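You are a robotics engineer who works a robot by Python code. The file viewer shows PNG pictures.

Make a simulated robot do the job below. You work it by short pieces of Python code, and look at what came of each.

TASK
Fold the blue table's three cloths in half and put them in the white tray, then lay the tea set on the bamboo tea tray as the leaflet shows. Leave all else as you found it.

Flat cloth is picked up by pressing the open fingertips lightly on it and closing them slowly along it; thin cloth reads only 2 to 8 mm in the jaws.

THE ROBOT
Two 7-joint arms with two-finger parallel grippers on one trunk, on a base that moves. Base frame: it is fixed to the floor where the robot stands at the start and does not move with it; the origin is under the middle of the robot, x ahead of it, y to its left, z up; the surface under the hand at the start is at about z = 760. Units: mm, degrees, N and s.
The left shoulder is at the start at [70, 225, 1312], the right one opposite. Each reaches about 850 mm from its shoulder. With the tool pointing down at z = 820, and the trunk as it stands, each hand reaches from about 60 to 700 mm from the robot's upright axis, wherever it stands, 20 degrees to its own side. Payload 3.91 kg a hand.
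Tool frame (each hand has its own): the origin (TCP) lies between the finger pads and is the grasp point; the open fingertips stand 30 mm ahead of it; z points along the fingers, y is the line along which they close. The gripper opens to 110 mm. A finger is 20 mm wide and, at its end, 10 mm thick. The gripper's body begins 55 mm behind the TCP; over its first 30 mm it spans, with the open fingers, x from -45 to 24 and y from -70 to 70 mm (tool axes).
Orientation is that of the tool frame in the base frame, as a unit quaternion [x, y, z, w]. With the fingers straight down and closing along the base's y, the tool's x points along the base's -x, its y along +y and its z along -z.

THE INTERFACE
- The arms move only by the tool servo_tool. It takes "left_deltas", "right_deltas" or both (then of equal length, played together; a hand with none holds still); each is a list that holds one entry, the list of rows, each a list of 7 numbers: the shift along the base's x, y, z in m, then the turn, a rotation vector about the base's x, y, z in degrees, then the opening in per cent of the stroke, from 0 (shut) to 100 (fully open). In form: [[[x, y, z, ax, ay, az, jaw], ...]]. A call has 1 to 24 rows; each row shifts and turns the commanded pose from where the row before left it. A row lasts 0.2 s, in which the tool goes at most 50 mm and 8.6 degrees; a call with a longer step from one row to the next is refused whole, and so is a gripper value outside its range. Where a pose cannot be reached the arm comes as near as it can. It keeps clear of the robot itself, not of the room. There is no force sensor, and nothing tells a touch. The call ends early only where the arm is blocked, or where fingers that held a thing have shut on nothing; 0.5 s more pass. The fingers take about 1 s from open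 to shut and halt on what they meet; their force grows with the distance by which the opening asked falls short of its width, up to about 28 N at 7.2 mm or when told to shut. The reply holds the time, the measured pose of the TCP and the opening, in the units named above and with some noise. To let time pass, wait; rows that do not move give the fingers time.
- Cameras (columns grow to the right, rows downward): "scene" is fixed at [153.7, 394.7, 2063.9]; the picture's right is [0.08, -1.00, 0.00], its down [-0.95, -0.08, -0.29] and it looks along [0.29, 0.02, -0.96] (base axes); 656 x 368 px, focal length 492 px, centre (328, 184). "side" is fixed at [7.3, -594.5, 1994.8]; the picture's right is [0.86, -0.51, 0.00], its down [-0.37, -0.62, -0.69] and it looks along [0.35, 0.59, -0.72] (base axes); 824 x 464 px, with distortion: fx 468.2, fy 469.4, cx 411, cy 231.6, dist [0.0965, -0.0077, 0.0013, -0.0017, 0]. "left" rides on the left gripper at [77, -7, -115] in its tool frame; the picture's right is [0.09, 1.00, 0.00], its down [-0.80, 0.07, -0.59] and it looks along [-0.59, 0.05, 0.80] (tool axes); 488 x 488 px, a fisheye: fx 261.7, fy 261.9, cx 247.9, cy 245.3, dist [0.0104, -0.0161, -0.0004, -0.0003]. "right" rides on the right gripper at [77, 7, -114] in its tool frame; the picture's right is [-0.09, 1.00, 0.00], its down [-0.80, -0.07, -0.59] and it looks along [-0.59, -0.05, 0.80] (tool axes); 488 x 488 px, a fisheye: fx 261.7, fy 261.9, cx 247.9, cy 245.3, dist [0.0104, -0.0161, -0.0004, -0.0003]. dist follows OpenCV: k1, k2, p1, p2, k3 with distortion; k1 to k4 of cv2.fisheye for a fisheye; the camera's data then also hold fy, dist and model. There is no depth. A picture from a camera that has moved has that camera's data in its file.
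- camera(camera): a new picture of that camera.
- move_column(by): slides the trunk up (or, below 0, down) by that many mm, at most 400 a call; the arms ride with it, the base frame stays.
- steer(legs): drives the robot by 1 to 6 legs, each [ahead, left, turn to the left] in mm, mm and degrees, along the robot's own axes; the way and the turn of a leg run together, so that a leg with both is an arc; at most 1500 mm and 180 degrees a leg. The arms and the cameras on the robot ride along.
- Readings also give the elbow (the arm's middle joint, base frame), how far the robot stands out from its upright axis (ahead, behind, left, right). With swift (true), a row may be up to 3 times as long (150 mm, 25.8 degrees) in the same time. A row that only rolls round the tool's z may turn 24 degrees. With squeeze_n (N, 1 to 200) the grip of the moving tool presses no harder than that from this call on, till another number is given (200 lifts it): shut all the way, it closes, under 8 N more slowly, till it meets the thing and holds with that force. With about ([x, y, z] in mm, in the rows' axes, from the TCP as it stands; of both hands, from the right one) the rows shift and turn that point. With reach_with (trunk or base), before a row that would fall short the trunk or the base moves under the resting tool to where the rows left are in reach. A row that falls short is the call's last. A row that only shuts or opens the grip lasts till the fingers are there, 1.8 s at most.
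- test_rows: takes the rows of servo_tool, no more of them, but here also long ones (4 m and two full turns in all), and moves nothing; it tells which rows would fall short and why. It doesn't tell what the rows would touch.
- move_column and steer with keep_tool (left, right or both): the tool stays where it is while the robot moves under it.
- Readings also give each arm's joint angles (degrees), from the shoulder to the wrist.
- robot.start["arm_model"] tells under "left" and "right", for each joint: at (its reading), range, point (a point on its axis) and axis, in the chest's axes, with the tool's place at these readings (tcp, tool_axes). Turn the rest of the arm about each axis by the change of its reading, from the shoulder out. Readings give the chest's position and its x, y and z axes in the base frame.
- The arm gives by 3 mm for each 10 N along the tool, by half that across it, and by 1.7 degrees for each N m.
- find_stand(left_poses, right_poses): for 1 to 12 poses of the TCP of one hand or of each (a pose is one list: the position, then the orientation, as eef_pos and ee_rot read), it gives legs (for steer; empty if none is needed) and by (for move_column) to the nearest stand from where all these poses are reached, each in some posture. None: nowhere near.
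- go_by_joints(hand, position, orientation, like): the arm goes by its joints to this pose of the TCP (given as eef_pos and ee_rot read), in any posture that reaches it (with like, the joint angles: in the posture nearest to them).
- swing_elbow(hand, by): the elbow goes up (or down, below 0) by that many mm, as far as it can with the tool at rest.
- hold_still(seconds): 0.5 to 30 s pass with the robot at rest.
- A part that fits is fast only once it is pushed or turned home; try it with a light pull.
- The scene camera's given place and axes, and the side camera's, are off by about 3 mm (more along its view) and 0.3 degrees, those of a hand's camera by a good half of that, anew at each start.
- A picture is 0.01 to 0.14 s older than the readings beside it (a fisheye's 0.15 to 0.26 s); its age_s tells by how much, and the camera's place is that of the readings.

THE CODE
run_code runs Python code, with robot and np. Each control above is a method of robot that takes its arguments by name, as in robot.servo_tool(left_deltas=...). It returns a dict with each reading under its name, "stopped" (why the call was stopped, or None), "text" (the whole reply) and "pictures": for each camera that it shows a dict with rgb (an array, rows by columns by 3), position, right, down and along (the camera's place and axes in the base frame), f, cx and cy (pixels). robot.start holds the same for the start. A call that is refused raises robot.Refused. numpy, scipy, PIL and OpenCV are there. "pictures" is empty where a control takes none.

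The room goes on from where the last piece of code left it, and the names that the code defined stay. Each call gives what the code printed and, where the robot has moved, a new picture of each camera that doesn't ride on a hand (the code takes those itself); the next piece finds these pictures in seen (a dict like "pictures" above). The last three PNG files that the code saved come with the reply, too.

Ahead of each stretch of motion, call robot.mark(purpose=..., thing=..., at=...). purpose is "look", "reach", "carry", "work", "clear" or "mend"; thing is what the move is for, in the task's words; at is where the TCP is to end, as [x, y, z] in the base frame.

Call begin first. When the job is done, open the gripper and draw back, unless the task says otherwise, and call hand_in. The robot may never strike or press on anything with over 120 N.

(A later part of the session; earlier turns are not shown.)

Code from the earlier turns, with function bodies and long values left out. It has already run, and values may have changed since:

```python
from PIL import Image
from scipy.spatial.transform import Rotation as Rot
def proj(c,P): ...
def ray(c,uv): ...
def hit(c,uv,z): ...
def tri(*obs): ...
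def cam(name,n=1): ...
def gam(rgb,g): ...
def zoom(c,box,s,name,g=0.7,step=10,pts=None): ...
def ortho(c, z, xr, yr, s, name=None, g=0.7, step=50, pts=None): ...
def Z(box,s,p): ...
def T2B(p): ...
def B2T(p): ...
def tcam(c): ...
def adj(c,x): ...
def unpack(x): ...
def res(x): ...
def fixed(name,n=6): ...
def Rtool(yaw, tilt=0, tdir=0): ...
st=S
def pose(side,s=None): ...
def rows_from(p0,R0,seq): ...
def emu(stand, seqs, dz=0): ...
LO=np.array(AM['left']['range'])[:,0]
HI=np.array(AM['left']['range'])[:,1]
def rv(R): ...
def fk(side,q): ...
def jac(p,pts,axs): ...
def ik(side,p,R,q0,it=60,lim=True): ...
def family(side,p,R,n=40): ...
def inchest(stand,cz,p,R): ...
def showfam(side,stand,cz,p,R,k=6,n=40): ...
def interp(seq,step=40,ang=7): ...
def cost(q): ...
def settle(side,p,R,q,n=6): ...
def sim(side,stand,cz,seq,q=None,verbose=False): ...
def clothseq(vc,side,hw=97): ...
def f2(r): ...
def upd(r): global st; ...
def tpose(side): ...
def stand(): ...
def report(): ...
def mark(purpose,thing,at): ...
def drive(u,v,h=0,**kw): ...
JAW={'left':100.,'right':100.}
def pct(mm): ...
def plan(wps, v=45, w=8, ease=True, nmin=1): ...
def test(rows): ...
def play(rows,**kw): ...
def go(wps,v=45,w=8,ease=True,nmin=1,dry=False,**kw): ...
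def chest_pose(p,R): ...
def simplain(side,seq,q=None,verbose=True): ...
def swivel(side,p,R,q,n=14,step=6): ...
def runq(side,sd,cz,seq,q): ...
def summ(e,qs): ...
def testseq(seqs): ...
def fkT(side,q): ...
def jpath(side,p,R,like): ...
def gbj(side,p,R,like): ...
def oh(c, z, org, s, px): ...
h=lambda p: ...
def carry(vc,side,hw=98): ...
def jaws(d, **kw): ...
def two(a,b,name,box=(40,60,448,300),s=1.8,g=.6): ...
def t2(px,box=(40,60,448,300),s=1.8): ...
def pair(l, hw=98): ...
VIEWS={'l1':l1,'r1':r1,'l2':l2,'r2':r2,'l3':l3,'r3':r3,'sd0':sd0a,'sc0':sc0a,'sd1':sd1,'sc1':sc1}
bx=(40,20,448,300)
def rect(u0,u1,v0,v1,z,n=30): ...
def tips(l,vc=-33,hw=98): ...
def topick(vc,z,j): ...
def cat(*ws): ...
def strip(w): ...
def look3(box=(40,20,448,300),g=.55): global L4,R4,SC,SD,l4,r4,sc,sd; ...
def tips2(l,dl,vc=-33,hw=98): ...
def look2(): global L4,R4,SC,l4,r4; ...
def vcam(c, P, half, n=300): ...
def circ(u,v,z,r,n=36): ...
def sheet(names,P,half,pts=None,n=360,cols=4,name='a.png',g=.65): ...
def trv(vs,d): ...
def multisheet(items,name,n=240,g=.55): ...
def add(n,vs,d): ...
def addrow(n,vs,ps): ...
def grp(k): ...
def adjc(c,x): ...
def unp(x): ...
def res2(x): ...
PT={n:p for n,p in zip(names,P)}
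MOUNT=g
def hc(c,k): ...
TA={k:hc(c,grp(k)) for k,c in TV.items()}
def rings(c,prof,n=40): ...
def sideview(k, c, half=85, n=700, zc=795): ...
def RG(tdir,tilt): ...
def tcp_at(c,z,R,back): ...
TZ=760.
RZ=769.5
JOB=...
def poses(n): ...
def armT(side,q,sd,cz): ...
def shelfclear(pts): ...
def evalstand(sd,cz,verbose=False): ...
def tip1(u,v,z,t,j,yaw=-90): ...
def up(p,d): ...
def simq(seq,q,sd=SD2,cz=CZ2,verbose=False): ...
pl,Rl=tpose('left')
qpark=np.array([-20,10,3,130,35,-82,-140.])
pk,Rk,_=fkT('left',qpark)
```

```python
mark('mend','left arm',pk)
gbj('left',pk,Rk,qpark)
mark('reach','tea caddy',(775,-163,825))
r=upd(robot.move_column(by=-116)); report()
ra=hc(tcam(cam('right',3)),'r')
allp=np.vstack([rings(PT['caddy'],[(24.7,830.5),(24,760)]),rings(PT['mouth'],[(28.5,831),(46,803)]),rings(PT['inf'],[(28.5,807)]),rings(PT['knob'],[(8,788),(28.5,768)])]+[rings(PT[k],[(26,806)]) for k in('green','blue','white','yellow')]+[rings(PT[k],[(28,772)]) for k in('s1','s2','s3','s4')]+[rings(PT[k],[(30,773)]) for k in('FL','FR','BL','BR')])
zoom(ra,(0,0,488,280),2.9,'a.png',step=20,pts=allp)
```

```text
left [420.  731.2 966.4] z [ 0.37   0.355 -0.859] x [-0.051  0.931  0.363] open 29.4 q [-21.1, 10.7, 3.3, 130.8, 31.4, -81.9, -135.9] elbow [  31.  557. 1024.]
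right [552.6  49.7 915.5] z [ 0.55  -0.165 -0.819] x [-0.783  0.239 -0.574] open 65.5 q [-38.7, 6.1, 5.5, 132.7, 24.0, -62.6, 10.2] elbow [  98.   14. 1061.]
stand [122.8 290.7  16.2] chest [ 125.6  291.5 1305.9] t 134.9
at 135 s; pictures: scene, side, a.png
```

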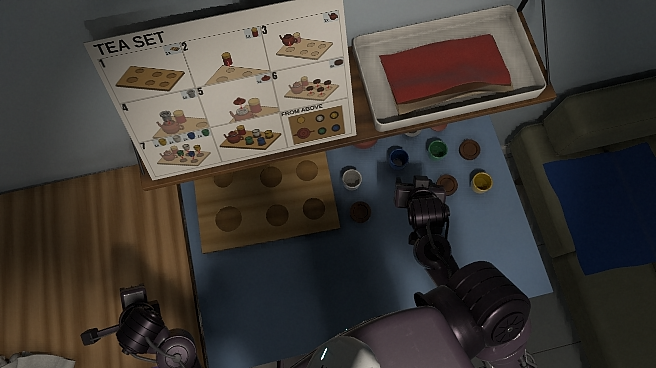

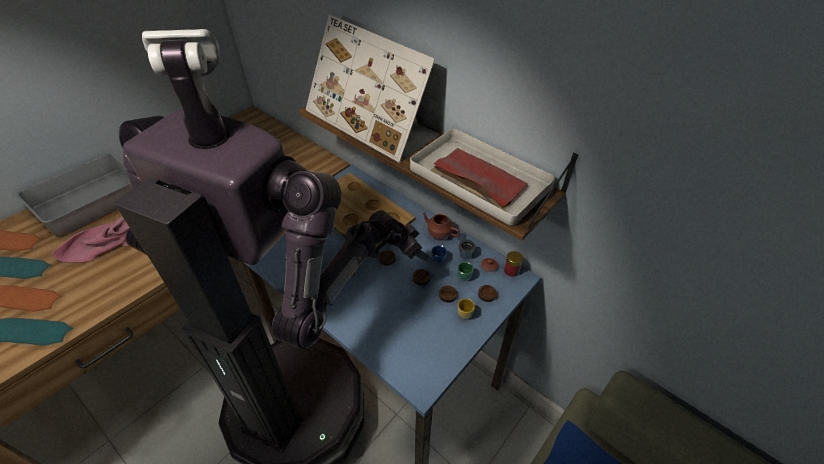

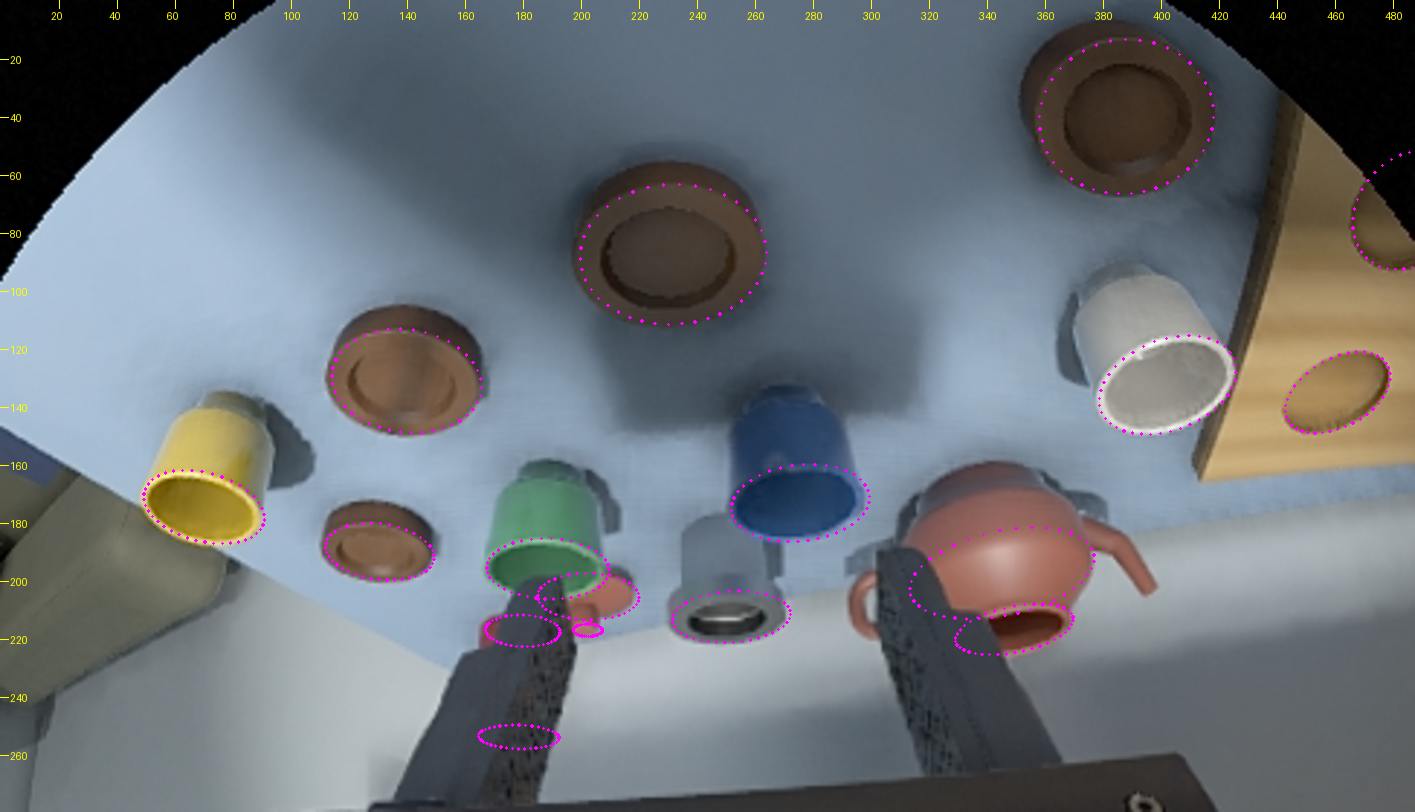

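```python
def boxpts(x,y,z,step=6):
    g=[np.linspace(a,b,max(2,int((b-a)/step)+1)) for a,b in(x,y,z)]; P=np.stack(np.meshgrid(*g),-1).reshape(-1,3)
    on=sum((np.isclose(P[:,i],r[0])|np.isclose(P[:,i],r[1])).astype(int) for i,r in enumerate((x,y,z)))>0; return P[on]
_body=np.vstack([boxpts((-45,24),(-70,70),(-85,-55),10),boxpts((-45,35),(-76,76),(-120,-85),12),boxpts((58,96),(-12,26),(-135,-95),9)])
_fin=np.vstack([boxpts((-10,10),(0,11),(2,30),4),boxpts((-10,10),(0,16),(-55,2),5)])
def grip_pts(o): return np.vstack([_body,_fin+[0,o/2,0],(_fin+[0,o/2,0])*[1,-1,1]])
SHAPE={'caddy':[(25,0,71)],'pot':[(33,0,12),(42,12,22),(46,22,50),(40,50,60),(30,60,71)],'inf':[(21,0,37),(28.5,37,47)],'lid':[(17,0,5),(28.5,5,10),(18,10,13),(8,13,28)]}
for k in('s1','s2','s3','s4'): SHAPE[k]=[(28,0,12)]
for k in('green','blue','white','yellow'): SHAPE[k]=[(17,0,7),(26,7,46)]
POS={n:np.array([JOB[n][0][0],JOB[n][0][1],TZ]) for n in JOB}; POTYAW=100.2
def cyls(n,pos=None,yaw=None):
    p=POS[n] if pos is None else pos; c=[(p[0],p[1],r,p[2]+a,p[2]+b) for r,a,b in SHAPE[n]]
    if n=='pot':
        a=np.radians(POTYAW if yaw is None else yaw); d=np.array([np.cos(a),np.sin(a)])
        for s,z0,z1 in[(50,22,44),(58,30,52),(63,36,70),(68,55,73),(-50,18,58),(-58,18,58),(-66,18,58),(-75,22,54)]: c.append((p[0]+s*d[0],p[1]+s*d[1],6,p[2]+z0,p[2]+z1))
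    return c
def sdc(P,c):
    a=np.hypot(P[:,0]-c[0],P[:,1]-c[1])-c[2]; b=np.maximum(c[3]-P[:,2],P[:,2]-c[4])
    return (np.hypot(np.maximum(a,0),np.maximum(b,0))+np.minimum(np.maximum(a,b),0)).min()
def clearance(seq,held=None,skip=()):
    # seq: (p,R,jaw %) rows; held=(name, points in tool frame)
    worst={}
    s2=[seq[0]]
    for a,b in zip(seq,seq[1:]): s2+=[((a[0]+b[0])/2,Rot.from_rotvec(rv(b[1]@a[1].T)/2).as_matrix()@a[1],(a[2]+b[2])/2),b]
    for p,R,j in s2:
        P=grip_pts(j*1.1 if held is None else held[2])@R.T+p
        sets=[('g',P)]+([('h',held[1]@R.T+p)] if held else [])
        for tag,Q in sets:
            d={'wall':835-Q[:,0].max(),'table':Q[:,2].min()-TZ}
            m=(Q[:,0]>520)&(Q[:,0]<780)&(Q[:,1]>232)&(Q[:,1]<614)
            if m.any(): d['tray']=Q[m,2].min()-773
            for n in POS:
                if n in skip or (held and n==held[0]): continue
                if np.hypot(*(POS[n][:2]-p[:2]))<260: d[n]=min(sdc(Q,c) for c in cyls(n))
            for k,v in d.items(): worst[tag+':'+k]=min(worst.get(tag+':'+k,1e9),v)
    return {k:round(float(v),1) for k,v in worst.items() if v<22}
def heldpts(n,p,R):
    Q=np.vstack([circ(c[0],c[1],z,c[2],20 if c[2]>8 else 6) for c in cyls(n) for z in(c[3],c[4])]); return (Q-p)@R
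def armcheck(seq,q=None):
    q=np.array(st['right_joint angles']) if q is None else q; cl_=[];qs=[]
    for p,R,j in seq:
        q,e=ik('right',*chest_pose(p,R),q); cl_.append(shelfclear(fkT('right',q)[2])); qs.append(q)
    qs=np.array(qs); return 'shelf %.0f min %s max %s'%(min(cl_),qs.min(0).round().astype(int),qs.max(0).round().astype(int)),q
def run(wps,v,held=None,skip=(),dry=False,w=8,**kw):
    rows,seqs=plan({'right':wps},v,w); seq=[tpose('right')+(JAW['right'],)]+seqs['right']
    tx=test(rows); print(len(seq)-1,'rows;',tx,';',armcheck(seq)[0],clearance(seq,held,skip))
    if dry or 'fall short' in tx: return False
    return play(rows,**kw)
p0,R0,p1,R1=poses('caddy')
wp=[((660,-85,892),R0,66),(p0-R0[:,2]*42+[0,0,8],R0,66),(p0,R0,66)]
run(wp,[42,35,16],dry=True)
car=[(up(p0,14)-R0[:,2]*4,R0),((735,-135,880),RG(-18,35)),((670,0,885),RG(-3,35)),((655,130,885),RG(10,35)),((690,380,868),RG(28,35)),(up(p1,22)+[-2,-8,0],R1),(up(p1,9),R1)]
print(testseq({'right':[(p,R) for p,R,j in wp]+car+[(p1,R1)]}))
seq=[(p,R,0) for p,R in interp([(p0,R0)]+car,20)]
print(clearance(seq,('caddy',heldpts('caddy',p0,R0),49)),armcheck(seq,np.array([8,22,40,62,-16,-46,15.]))[0])
```

```text
12 rows; every row is in reach ; shelf 20 min [-38  -5   4  61 -15 -65   7] max [ 13  18  43 132  26 -47  13] {'g:wall': 11.8, 'g:table': 21.2, 'g:caddy': 7.8}
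every row is in reach
{'g:wall': 14.7, 'g:table': 21.2, 'h:wall': 18.1, 'h:table': 0.0, 'h:lid': 19.8, 'h:white': 21.7, 'h:tray': 5.5} shelf 17 min [-16 -11 -31  49 -27 -63  11] max [ 30  21  41 113   4 -46  18]
at 135 s; pictures: scene, side
```

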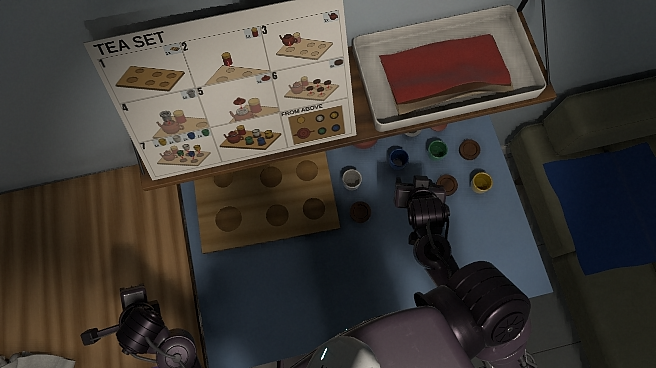

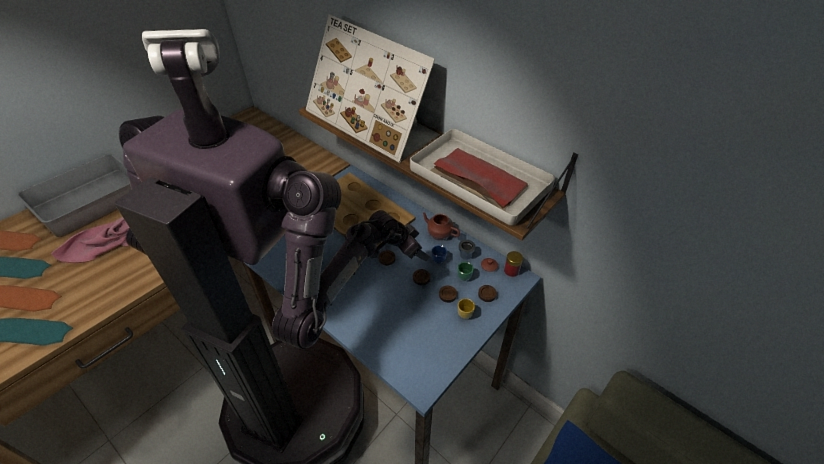

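```python
def rcam(n=3): return hc(tcam(cam('right',n)),'r')
def handview(c,pts,name='a.png',box=(110,60,390,290),s=4,g=.6):
    zoom(c,box,s,name,g=g,step=20,pts=pts); im=Image.open(name).rotate(180); im.save(name)
def rep():
    p,R=tpose('right'); print('R',p.round(1),'z',R[:,2].round(3),'y',R[:,1].round(3),'open',st['right_opening'],'q',st['right_joint angles'],'t',st['t'])
mark('reach','tea caddy',p0)
print(run(wp,[42,35,16])); rep(); print(p0.round(1))
ra=rcam(); handview(ra,rings(PT['caddy'],[(24.7,830.5),(24.3,812),(24.3,760)]))
```

```text
12 rows; every row is in reach ; shelf 20 min [-38  -5   4  61 -15 -65   7] max [ 13  18  43 132  26 -47  13] {'g:wall': 11.8, 'g:table': 21.2, 'g:caddy': 7.8}
True
R [ 784.9 -167.4  810.2] z [ 0.539 -0.196 -0.819] y [0.342 0.94  0.001] open 65.5 q [13.3, 17.8, 38.8, 61.0, -11.0, -46.7, 6.1] t 138.2
[ 784.3 -166.9  811.5]
at 138 s; pictures: scene, side, a.png
```

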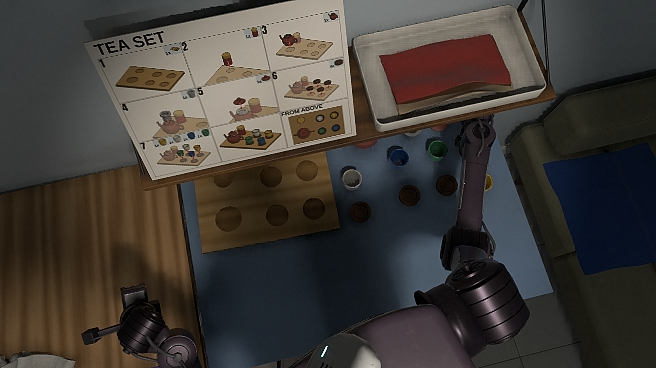

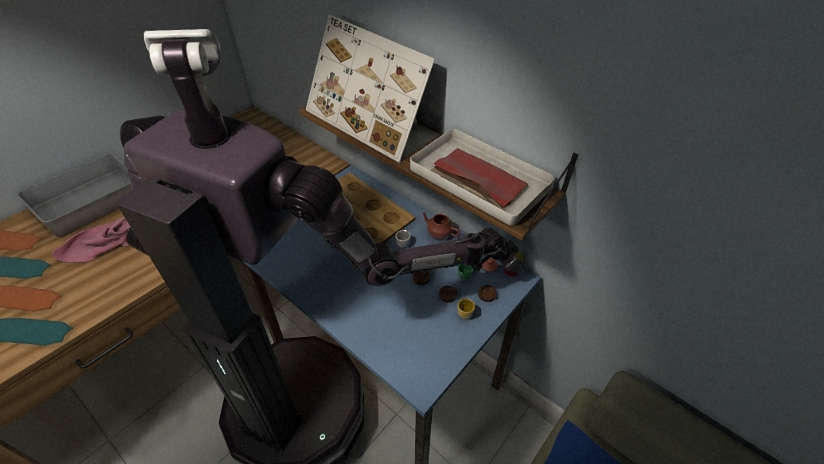

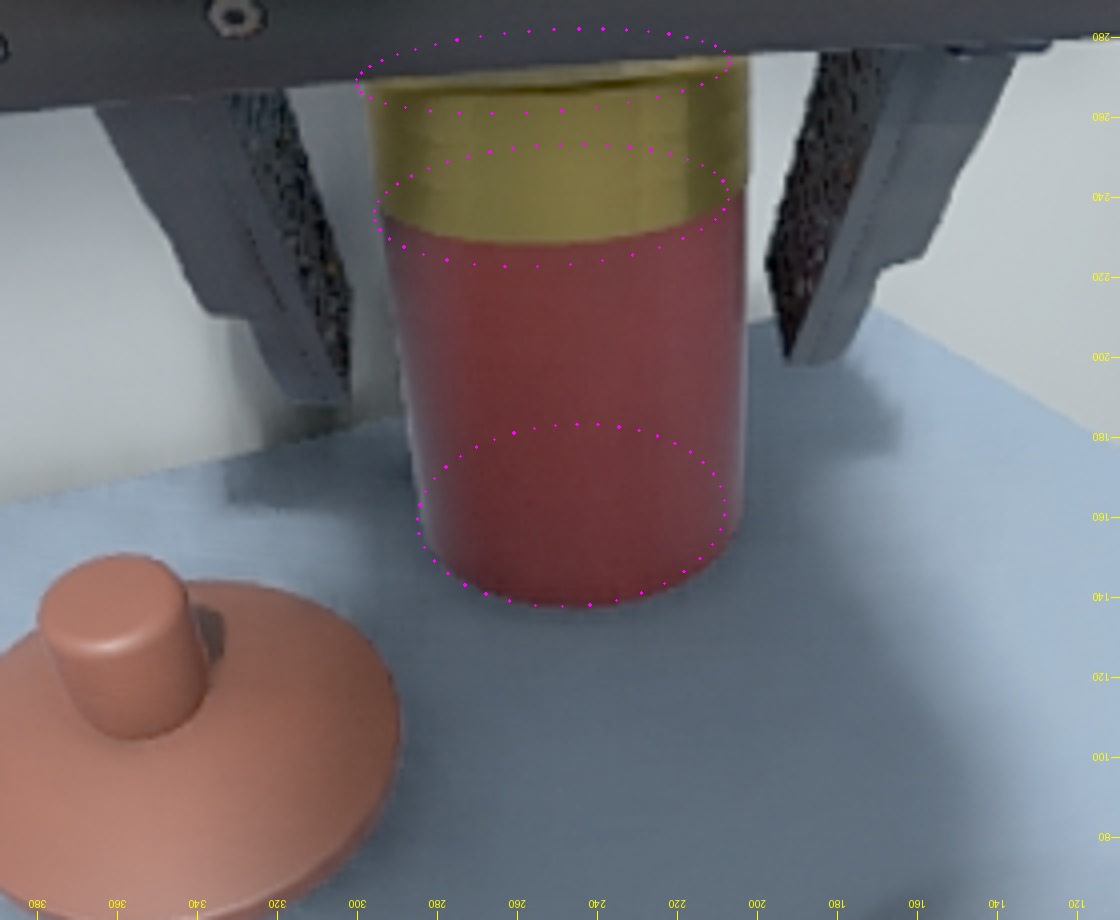

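```python
def grip(n,sq=20):
    r=upd(robot.servo_tool(right_deltas=[[[0,0,0,0,0,0,0]]],squeeze_n=sq)); JAW['right']=0.; rep()
def inhand(n,ctr=None):
    # the thing is centred between the pads; along the pads it stays where it stood
    global HOLD
    p,R=tpose('right'); c=POS[n].copy() if ctr is None else np.array(ctr,float)
    ax=np.array([c[0],c[1],JOB[n][1]]); y=R[:,1]*[1,1,0]; y/=np.linalg.norm(y); c=c-y*((ax-p)@R[:,1])
    POS[n]=c; HOLD={'n':n,'base':R.T@(c-p),'R':R.T.copy(),'pts':heldpts(n,p,R),'o':st['right_opening']}
    print('in hand',HOLD['base'].round(1)); return c
def held(): return (HOLD['n'],HOLD['pts'],HOLD['o']+2)
def heldpose():
    p,R=tpose('right'); return p+R@HOLD['base'],R@HOLD['R']
def heldrings(prof):
    b,Ro=heldpose(); return np.vstack([circ(0,0,z,r) for r,z in prof])@Ro.T+b
def toolfor(base,dyaw):
    Ro=Rot.from_euler('z',dyaw,degrees=True).as_matrix(); R=Ro@HOLD['R'].T
    return np.array(base,float)-R@HOLD['base'],R
def fingerpts():
    p,R=tpose('right'); o=st['right_opening']/2
    return np.array([[x,s*o,z] for s in(1,-1) for x,z in[(10,zz) for zz in range(-30,31,4)]+[(xx,30) for xx in(-10,-5,0,5)]])@R.T+p
fp=fingerpts()
handview(ra,fp,'b.png')
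grip('caddy'); c=inhand('caddy',POS['caddy']+.6*np.array([.94,-.34,0]))
ra=rcam(); handview(ra,np.vstack([heldrings([(25,73),(25,55),(25,0)])]))
```

```text
R [ 784.6 -166.9  810.5] z [ 0.536 -0.192 -0.822] y [0.34  0.94  0.002] open 49.9 q [13.4, 17.8, 38.8, 61.0, -11.1, -47.1, 6.2] t 139.2
in hand [21.9 -0.1 46.3]
at 139 s; pictures: scene, side, b.png, a.png
```

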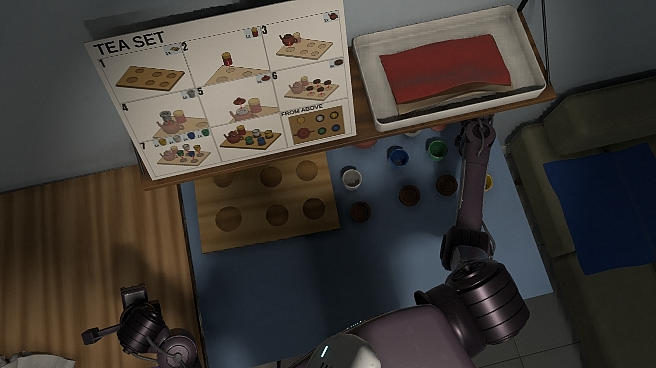

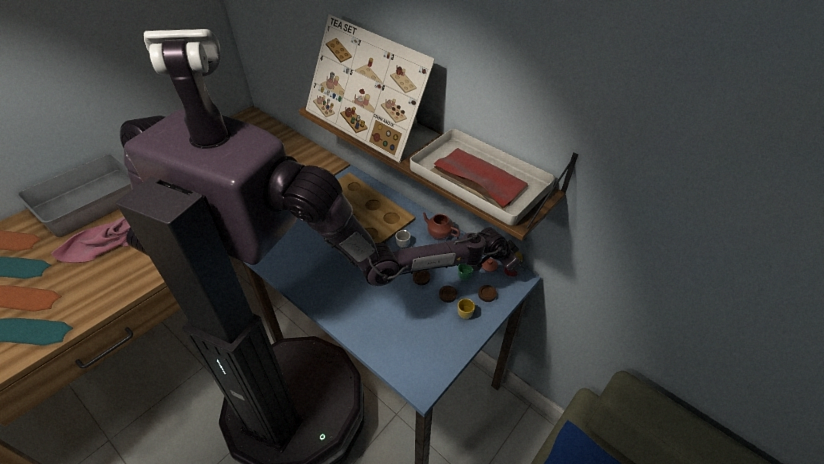

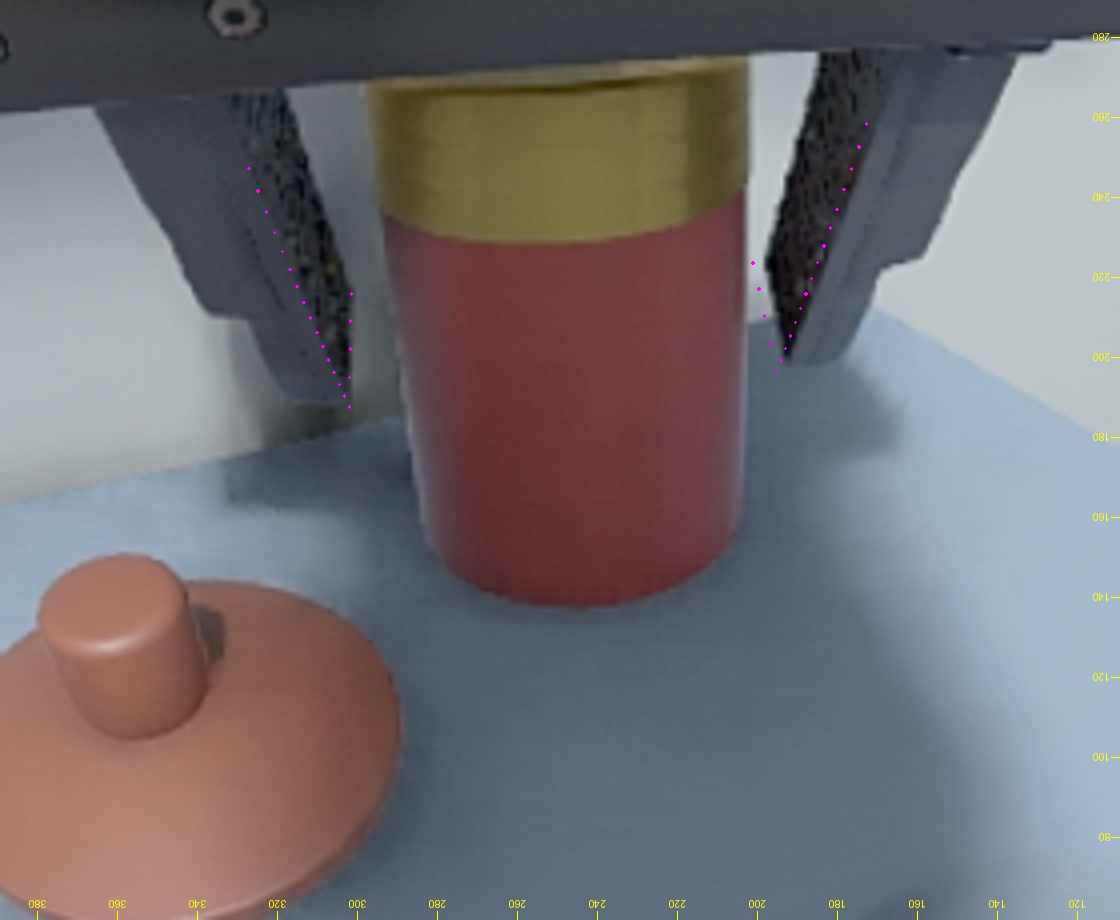

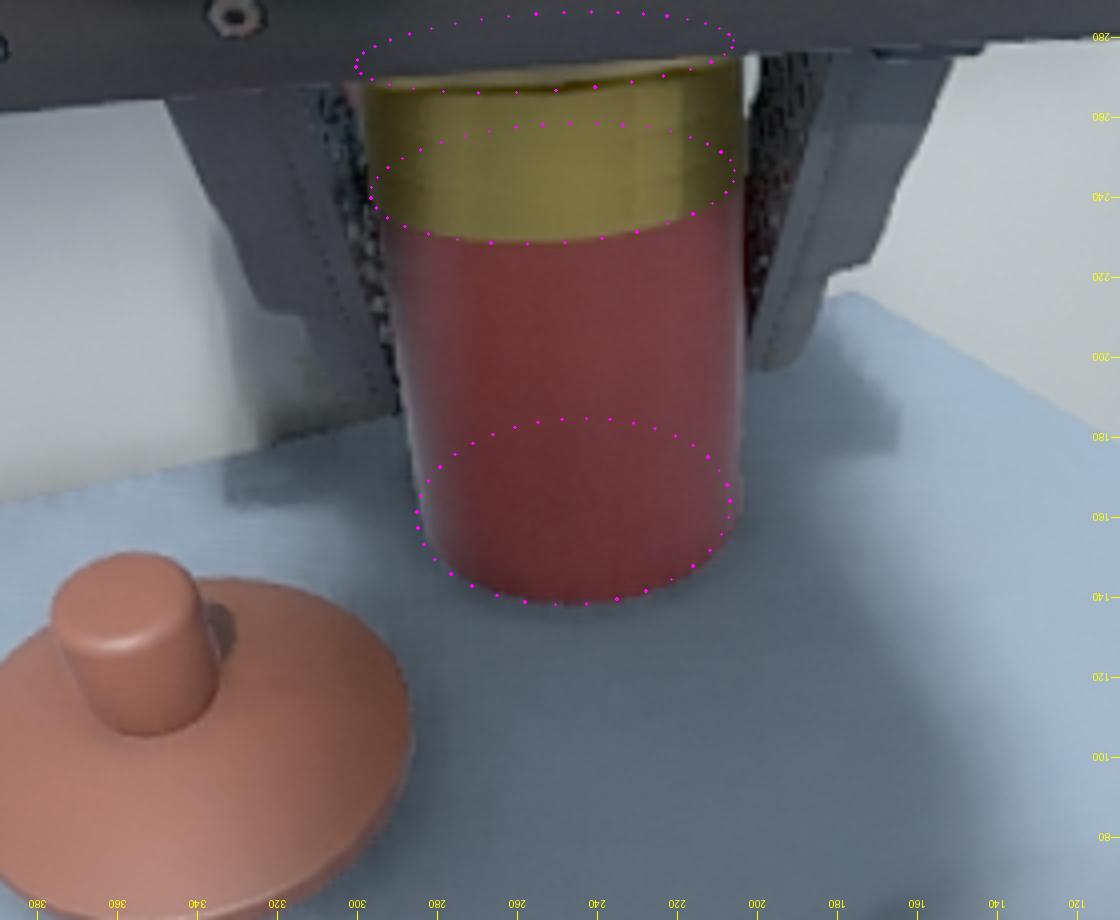

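```python
MOUNT['r']=MOUNT['r']+np.array([1.2,0,0,0,0,0])
SHAPE['caddy']=[(25,0,73)]
p0,R0=tpose('right'); tgt=np.array([*PT['cadR'][:2],RZ]); p1,R1=toolfor(tgt,55)
car=[(up(p0,14)-R0[:,2]*4,R0,0),((735,-135,880),RG(-18,35),0),((670,0,885),RG(-3,35),0),((655,130,885),RG(10,35),0),((690,380,868),RG(28,35),0),(up(p1,24)+[-2,-8,0],R1,0),(up(p1,10),R1,0)]
mark('carry','tea caddy',p1)
print(run(car,[14,35,42,45,45,38,14],held())); rep(); print(heldpose()[0].round(1),tgt.round(1))
ra=rcam(); handview(ra,np.vstack([heldrings([(25,0)]),rings(PT['cadR'],[(26.5,773)],60)]))
```

```text
22 rows; every row is in reach ; shelf 16 min [-16 -14 -27  49 -23 -63   3] max [ 29  18  43 114   8 -47   9] {'g:wall': 14.0, 'g:table': 20.1, 'h:wall': 17.5, 'h:table': 0.0, 'h:lid': 21.2, 'h:tray': 6.5}
True
R [723.3 517.4 829.9] z [ 0.473  0.329 -0.817] y [-0.573  0.82  -0.002] open 49.9 q [29.7, -8.7, -33.9, 52.2, 0.9, -47.6, 16.9] t 144.6
[730.6 522.3 779.5] [730.2 522.6 769.5]
at 145 s; pictures: scene, side, a.png
```

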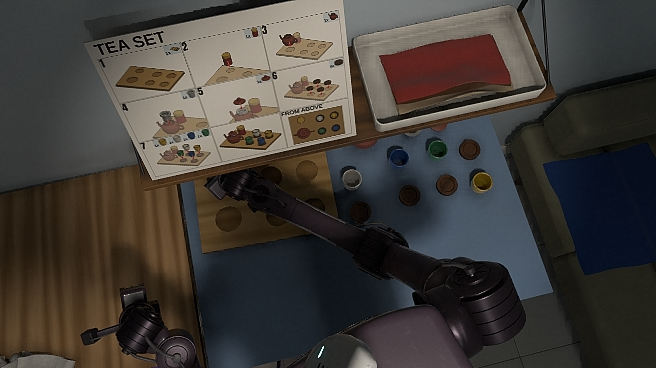

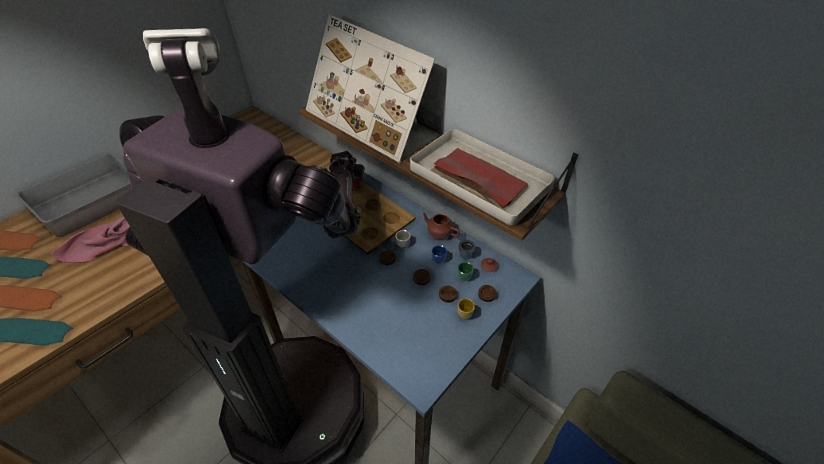

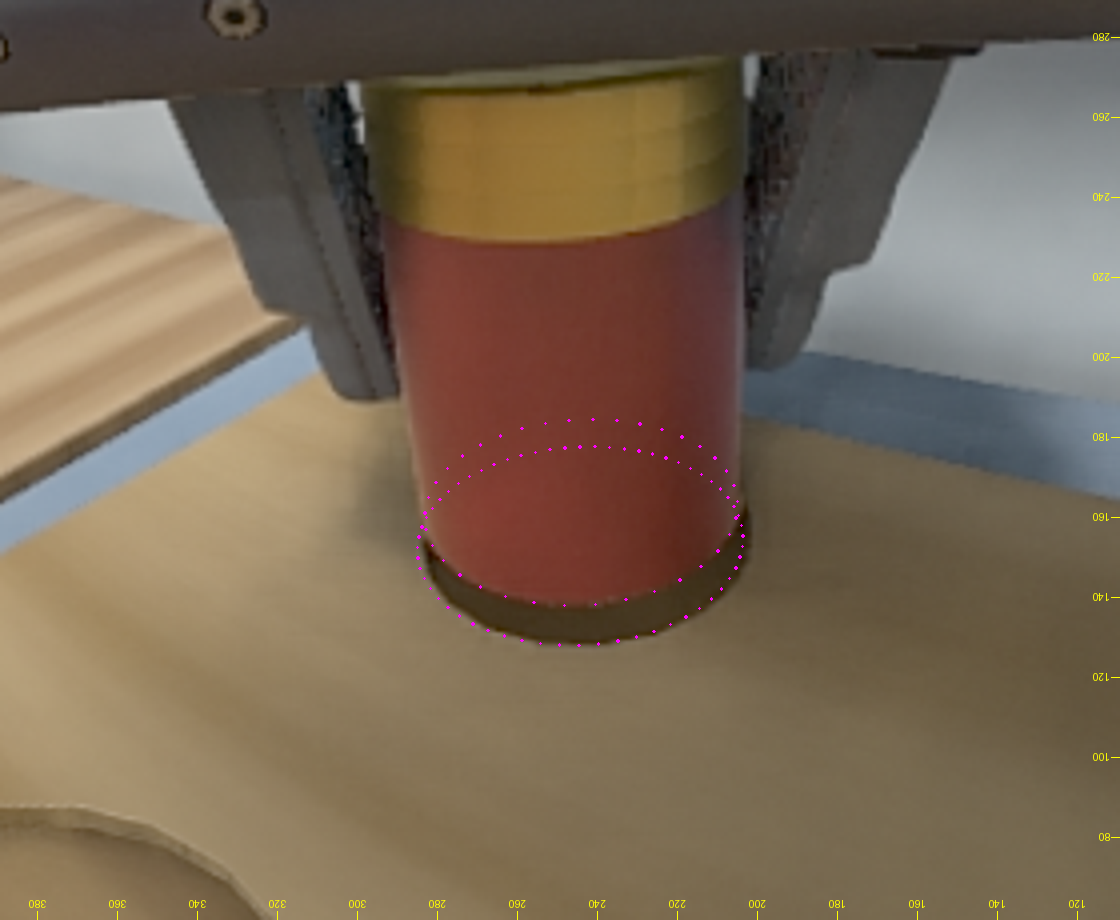

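```python
def lower(tgt,dyaw=None,v=4,dz=-1.5):
    p,R=tpose('right'); b,Ro=heldpose()
    yaw=np.degrees(np.arctan2(Ro[1,0],Ro[0,0])) if dyaw is None else dyaw
    p1,R1=toolfor(up(np.array(tgt,float),dz),yaw); mid=np.array([p1[0],p1[1],p[2]-min(3,(p[2]-p1[2])*.3)])
    rows,seqs=plan({'right':[(mid,R1,0),(p1,R1,0)]},v); ok=play(rows); rep()
    b,Ro=heldpose(); print('base',b.round(1),'aim',np.round(tgt,1),'dz',dz,'up',Ro[:,2].round(3)); return ok
def side_of(d):
    p,R=tpose('right'); y=R[:,1]*[1,1,0]; y/=np.linalg.norm(y); f=np.array([y[1],-y[0],0]); return f*d[0]-y*d[1]   # (ahead, right)
tgt=tgt+side_of((0,.6))
lower(tgt,dz=-2)
ra=rcam(); handview(ra,np.vstack([rings(tgt,[(26.5,773)],60)]))
```

```text
R [723.8 518.1 819.6] z [ 0.465  0.329 -0.822] y [-0.571  0.821  0.005] open 49.9 q [30.5, -9.5, -33.4, 49.0, 0.5, -45.9, 16.9] t 145.6
base [730.6 523.  769.1] aim [730.5 522.1 769.5] dz -2 up [ 0.002 -0.003  1.   ]
at 146 s; pictures: scene, side, a.png
```

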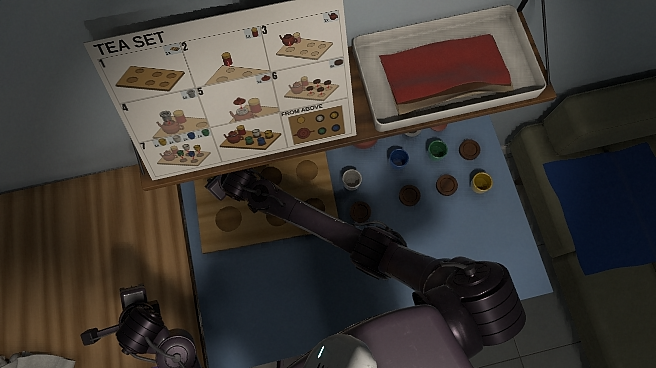

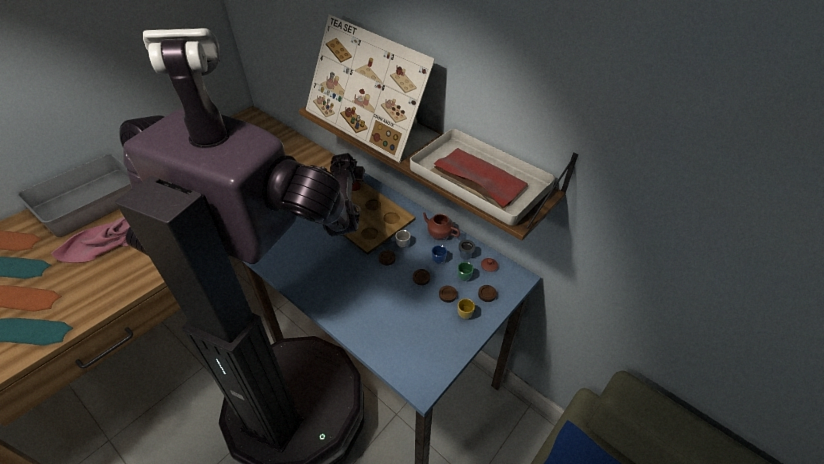

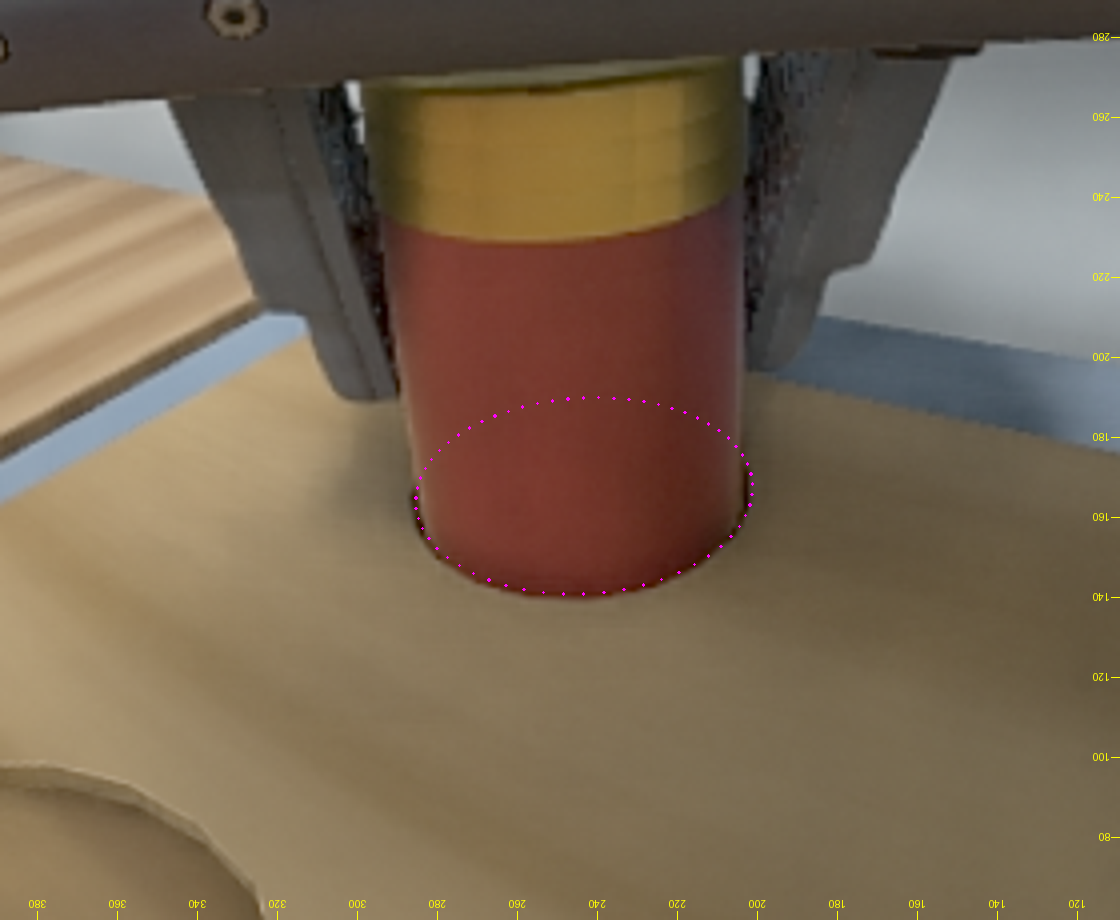

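```python
POS['caddy']=heldpose()[0]
for a0,t,z,b,o in[(52,35,802,13,106),(48,35,802,13,104),(55,35,802,12,104),(45,30,802,12,104),(50,30,802,12,104)]:
    R0=RG(a0,t);p0=tcp_at(PT['mouth'],z,R0,b)
    seq=[(p,R,pct(o)) for p,R in interp([(p0-R0[:,2]*50+[0,0,12],R0),(p0,R0)],6)]
    print(a0,t,clearance(seq))
    P=grip_pts(91)@R0.T+p0; print('   closed: spout/handle',min(sdc(P,c) for c in cyls('pot')[5:]).round(1))
for k in('r3','l6','sd0','l3'): pass
print('wall from bracket',tri((TA['sd0'],Z((390,110),6,(1128,268))),(hc(tcam(VIEWS['r10']),'r'),t2((770,132),bx))))
```

```text
52 35 {'g:wall': 7.6, 'g:pot': 7.0}
   closed: spout/handle 6.2
48 35 {'g:wall': 10.4, 'g:pot': 6.0}
   closed: spout/handle 3.7
55 35 {'g:wall': 7.4, 'g:pot': 6.0}
   closed: spout/handle 8.5
45 30 {'g:wall': 12.8, 'g:pot': 6.0}
   closed: spout/handle 2.7
50 30 {'g:wall': 10.0, 'g:pot': 6.0}
   closed: spout/handle 6.6
wall from bracket (array([ 822.8, -247.9, 1265.2]), [[-1.0, -1.5], [1.4, -3.7]])
at 146 s; pictures: none, as the robot has not moved
```

```python
def release(o):
    upd(robot.servo_tool(right_deltas=[[[0,0,0,0,0,0,pct(o)]]])); JAW['right']=pct(o)
JOB['pot']=(PT['mouth'],802,13,32,52,PT['potR'],RZ,39)
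p0,R0,p1,R1=poses('pot'); pc,Rc=tpose('right')
wp=[(pc-Rc[:,2]*30+[0,0,6]-Rc[:,2]*[12,12,0],Rc,68),((655,440,880),RG(37,34),90),((660,200,895),RG(47,32),105),(p0-R0[:,2]*75+[0,0,8],R0,105),(p0-R0[:,2]*30+[0,0,3],R0,105),(p0,R0,105)]
car=[(up(p0,14),R0),(up(p0,28)+[-8,25,0],R0),((725,260,848),RG(47,32)),((655,410,848),RG(41,32)),(up(p1,20)+[0,-6,0],R1),(up(p1,10),R1)]
print(testseq({'right':[(p,R) for p,R,j in wp]+car+[(p1,R1)]}))
seq=[(p,R,0) for p,R in interp([(p0,R0)]+car,20)]
print(clearance(seq,('pot',heldpts('pot',p0,R0),92)))
JAW['right']=pct(66); run(wp,[20,40,45,42,30,14],dry=True); JAW['right']=0.
```

```text
every row is in reach
{'g:wall': 12.5, 'h:wall': 21.7, 'h:table': 0.0, 'h:tray': 6.5}
19 rows; every row is in reach ; shelf -2 min [ -2 -19 -34  47 -84 -90 -24] max [ 31   4  67 104   1 -45  17] {'g:wall': 8.2, 'g:tray': 16.0, 'g:caddy': 7.6, 'g:pot': 6.5}
at 146 s; pictures: scene, side
```

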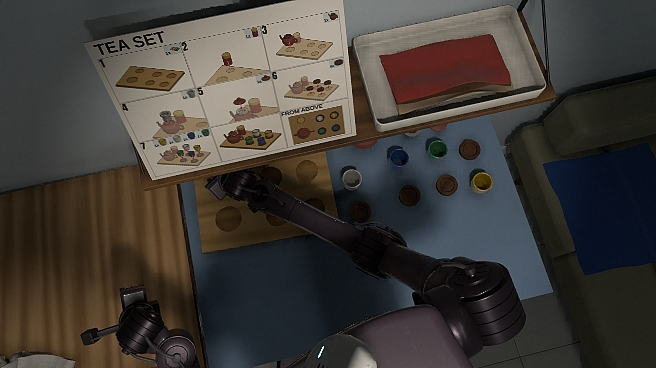

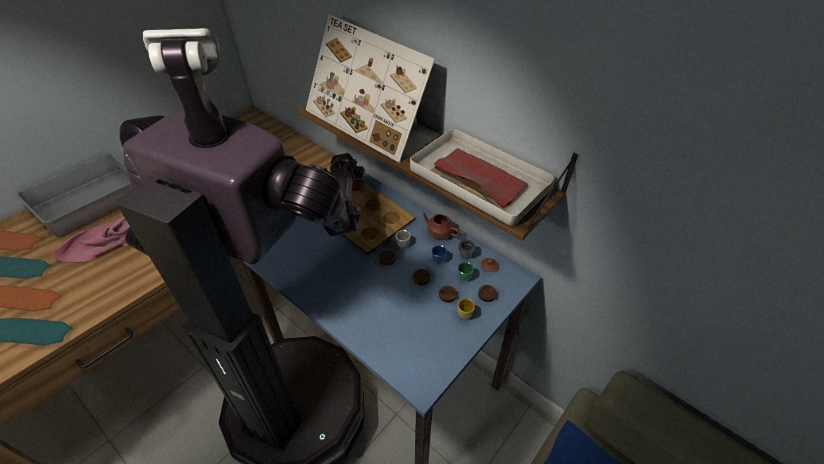

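```python
JOB['pot']=(PT['mouth'],802,13,32,50,PT['potR'],RZ,37)
p0,R0,p1,R1=poses('pot'); f=np.array([np.cos(np.radians(50)),np.sin(np.radians(50)),0])
wp=[(pc-Rc[:,2]*30+[0,0,6]-Rc[:,2]*[12,12,0],Rc,68),((655,440,868),RG(35,35),90),((650,220,872),RG(32,35),105),(p0-f*75+[-8,12,56],RG(42,33),105),(p0-f*32+[0,0,36],R0,105),(p0,R0,105)]
JAW['right']=pct(66); rows,seqs=plan({'right':wp},[20,40,45,42,30,14]); run(wp,[20,40,45,42,30,14],dry=True); JAW['right']=0.
q=np.array(st['right_joint angles'])
for p,R,j in seqs['right']:
    q,e=ik('right',*chest_pose(p,R),q); pts=fkT('right',q)[2]; print(p.round(),q.round(),round(e,1),round(shelfclear(pts)),pts[3].round(),pts[4].round(),pts[5].round())
```

```text
21 rows; every row is in reach ; shelf 18 min [-11 -10 -35  47 -75 -61   1] max [ 31  18  32 108   2 -45  21] {'g:wall': 9.1, 'g:tray': 16.0, 'g:caddy': 7.7, 'g:pot': 5.2}
[721. 517. 828.] [ 30.  -9. -33.  50.   1. -47.  17.] 0.1 63 [ 394.  195. 1060.] [583. 400. 996.] [633. 455. 984.]
[712. 511. 842.] [ 27.  -8. -34.  58.   1. -51.  17.] 0.0 54 [ 385.  183. 1051.] [ 574.  393. 1005.] [624. 448. 999.]
[699. 500. 853.] [ 24.  -5. -34.  66.   1. -55.  17.] 0.0 44 [ 373.  168. 1040.] [ 561.  381. 1012.] [ 611.  437. 1010.]
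[672. 474. 863.] [ 17.  -1. -35.  78.   2. -59.  16.] 0.0 42 [ 350.  136. 1024.] [ 534.  355. 1015.] [ 583.  411. 1019.]
[655. 440. 868.] [ 11.   4. -34.  87.   0. -61.  16.] 0.0 46 [ 329.  106. 1015.] [ 517.  322. 1018.] [ 566.  378. 1024.]
[653. 406. 869.] [  7.   6. -29.  92.  -3. -61.  16.] 0.0 46 [ 312.   86. 1011.] [ 514.  288. 1018.] [ 564.  343. 1025.]
[652. 366. 870.] [  2.   8. -23.  98.  -8. -61.  15.] 0.0 46 [ 291.   68. 1008.] [ 511.  250. 1019.] [ 562.  305. 1026.]
[651. 324. 871.] [ -3.   9. -16. 102. -14. -61.  15.] 0.0 47 [ 268.   56. 1008.] [ 509.  209. 1021.] [ 560.  264. 1027.]
[650. 281. 872.] [ -7.   8.  -7. 105. -21. -60.  16.] 0.1 47 [ 247.   50. 1008.] [ 507.  168. 1022.] [ 558.  222. 1027.]
[650. 240. 872.] [-10.   7.   2. 107. -30. -59.  16.] 0.0 47 [ 231.   50. 1009.] [ 506.  128. 1024.] [ 558.  182. 1028.]
[651. 200. 872.] [-11.   5.  11. 108. -40. -58.  18.] 0.0 46 [ 225.   54. 1009.] [ 508.   87. 1026.] [ 559.  142. 1028.]
[659. 154. 872.] [ -9.   4.  21. 105. -54. -56.  20.] 0.1 40 [ 237.   56. 1008.] [ 521.   37. 1030.] [ 569.   95. 1029.]
[673. 110. 872.] [ -4.   7.  29.  99. -66. -54.  21.] 0.1 30 [ 264.   47. 1009.] [ 542.  -13. 1034.] [ 587.   47. 1030.]
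[690.  77. 872.] [  1.  12.  32.  92. -73. -52.  21.] 0.1 23 [ 293.   29. 1015.] [ 566.  -51. 1039.] [ 608.   11. 1031.]
[707.  65. 872.] [  5.  15.  32.  86. -75. -50.  19.] 0.0 18 [ 318.   17. 1022.] [ 590.  -67. 1042.] [ 630.   -4. 1032.]
[730.  77. 861.] [ 10.  18.  28.  77. -74. -49.  14.] 0.0 19 [ 348.   14. 1031.] [ 624.  -61. 1034.] [ 662.    2. 1022.]
[744.  89. 849.] [ 13.  18.  25.  71. -70. -49.   9.] 0.0 31 [ 362.   17. 1036.] [ 639.  -50. 1022.] [ 679.   12. 1010.]
[752.  97. 839.] [ 14.  18.  23.  69. -66. -48.   6.] 0.0 41 [ 367.   20. 1037.] [ 645.  -40. 1012.] [ 687.   20. 1000.]
[758. 104. 829.] [ 15.  18.  22.  66. -63. -48.   4.] 0.0 49 [ 370.   23. 1037.] [ 649.  -32. 1004.] [693.  27. 990.]
[761. 109. 820.] [ 16.  18.  20.  64. -61. -47.   2.] 0.0 57 [ 373.   25. 1038.] [651. -26. 996.] [696.  32. 982.]
[762. 111. 816.] [ 16.  18.  20.  64. -60. -46.   1.] 0.1 60 [ 373.   26. 1038.] [651. -24. 993.] [697.  33. 978.]
at 146 s; pictures: scene, side
```

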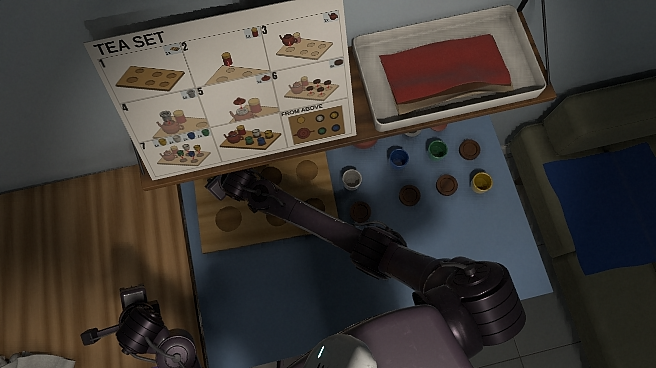

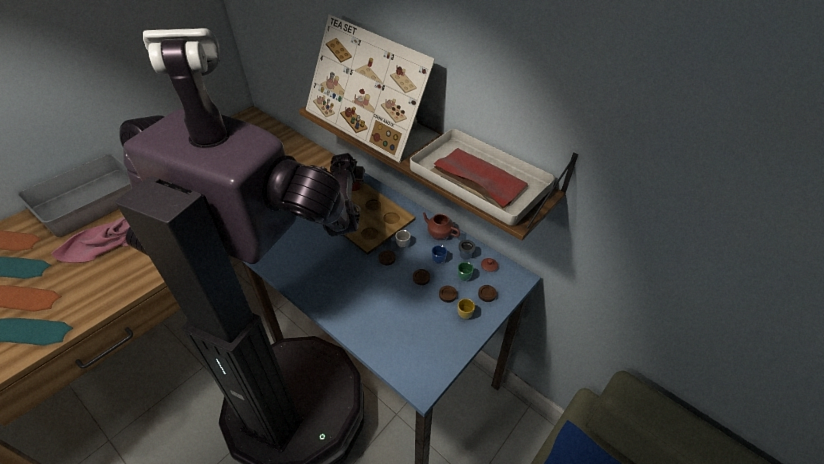

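```python
mark('clear','tea caddy',wp[0][0]); release(66)
rb=rcam(2)
mark('reach','teapot',p0)
print(run(wp[:5],[20,40,45,42,28])); rep()
ra=rcam(); handview(ra,rings(PT['mouth'],[(28.5,831),(46,803),(32,760)]),box=(90,40,410,290),s=3.6)
zoom(tcam(fixed('side')),(325,150,425,250),8,'b.png',g=.5,pts=rings(POS['caddy'],[(25,842),(26.5,773)]))
```

```text
17 rows; every row is in reach ; shelf 16 min [-11 -10 -35  47 -75 -61  10] max [ 32  18  33 108   2 -45  21] {'g:tray': 14.3, 'g:caddy': 7.1, 'g:pot': 4.6}
True
R [740.9  87.1 852.6] z [ 0.338  0.411 -0.847] y [-0.766  0.642  0.005] open 103.7 q [12.0, 21.0, 22.8, 73.0, -71.7, -45.9, 13.3] t 150.9
at 151 s; pictures: scene, side, a.png, b.png
```

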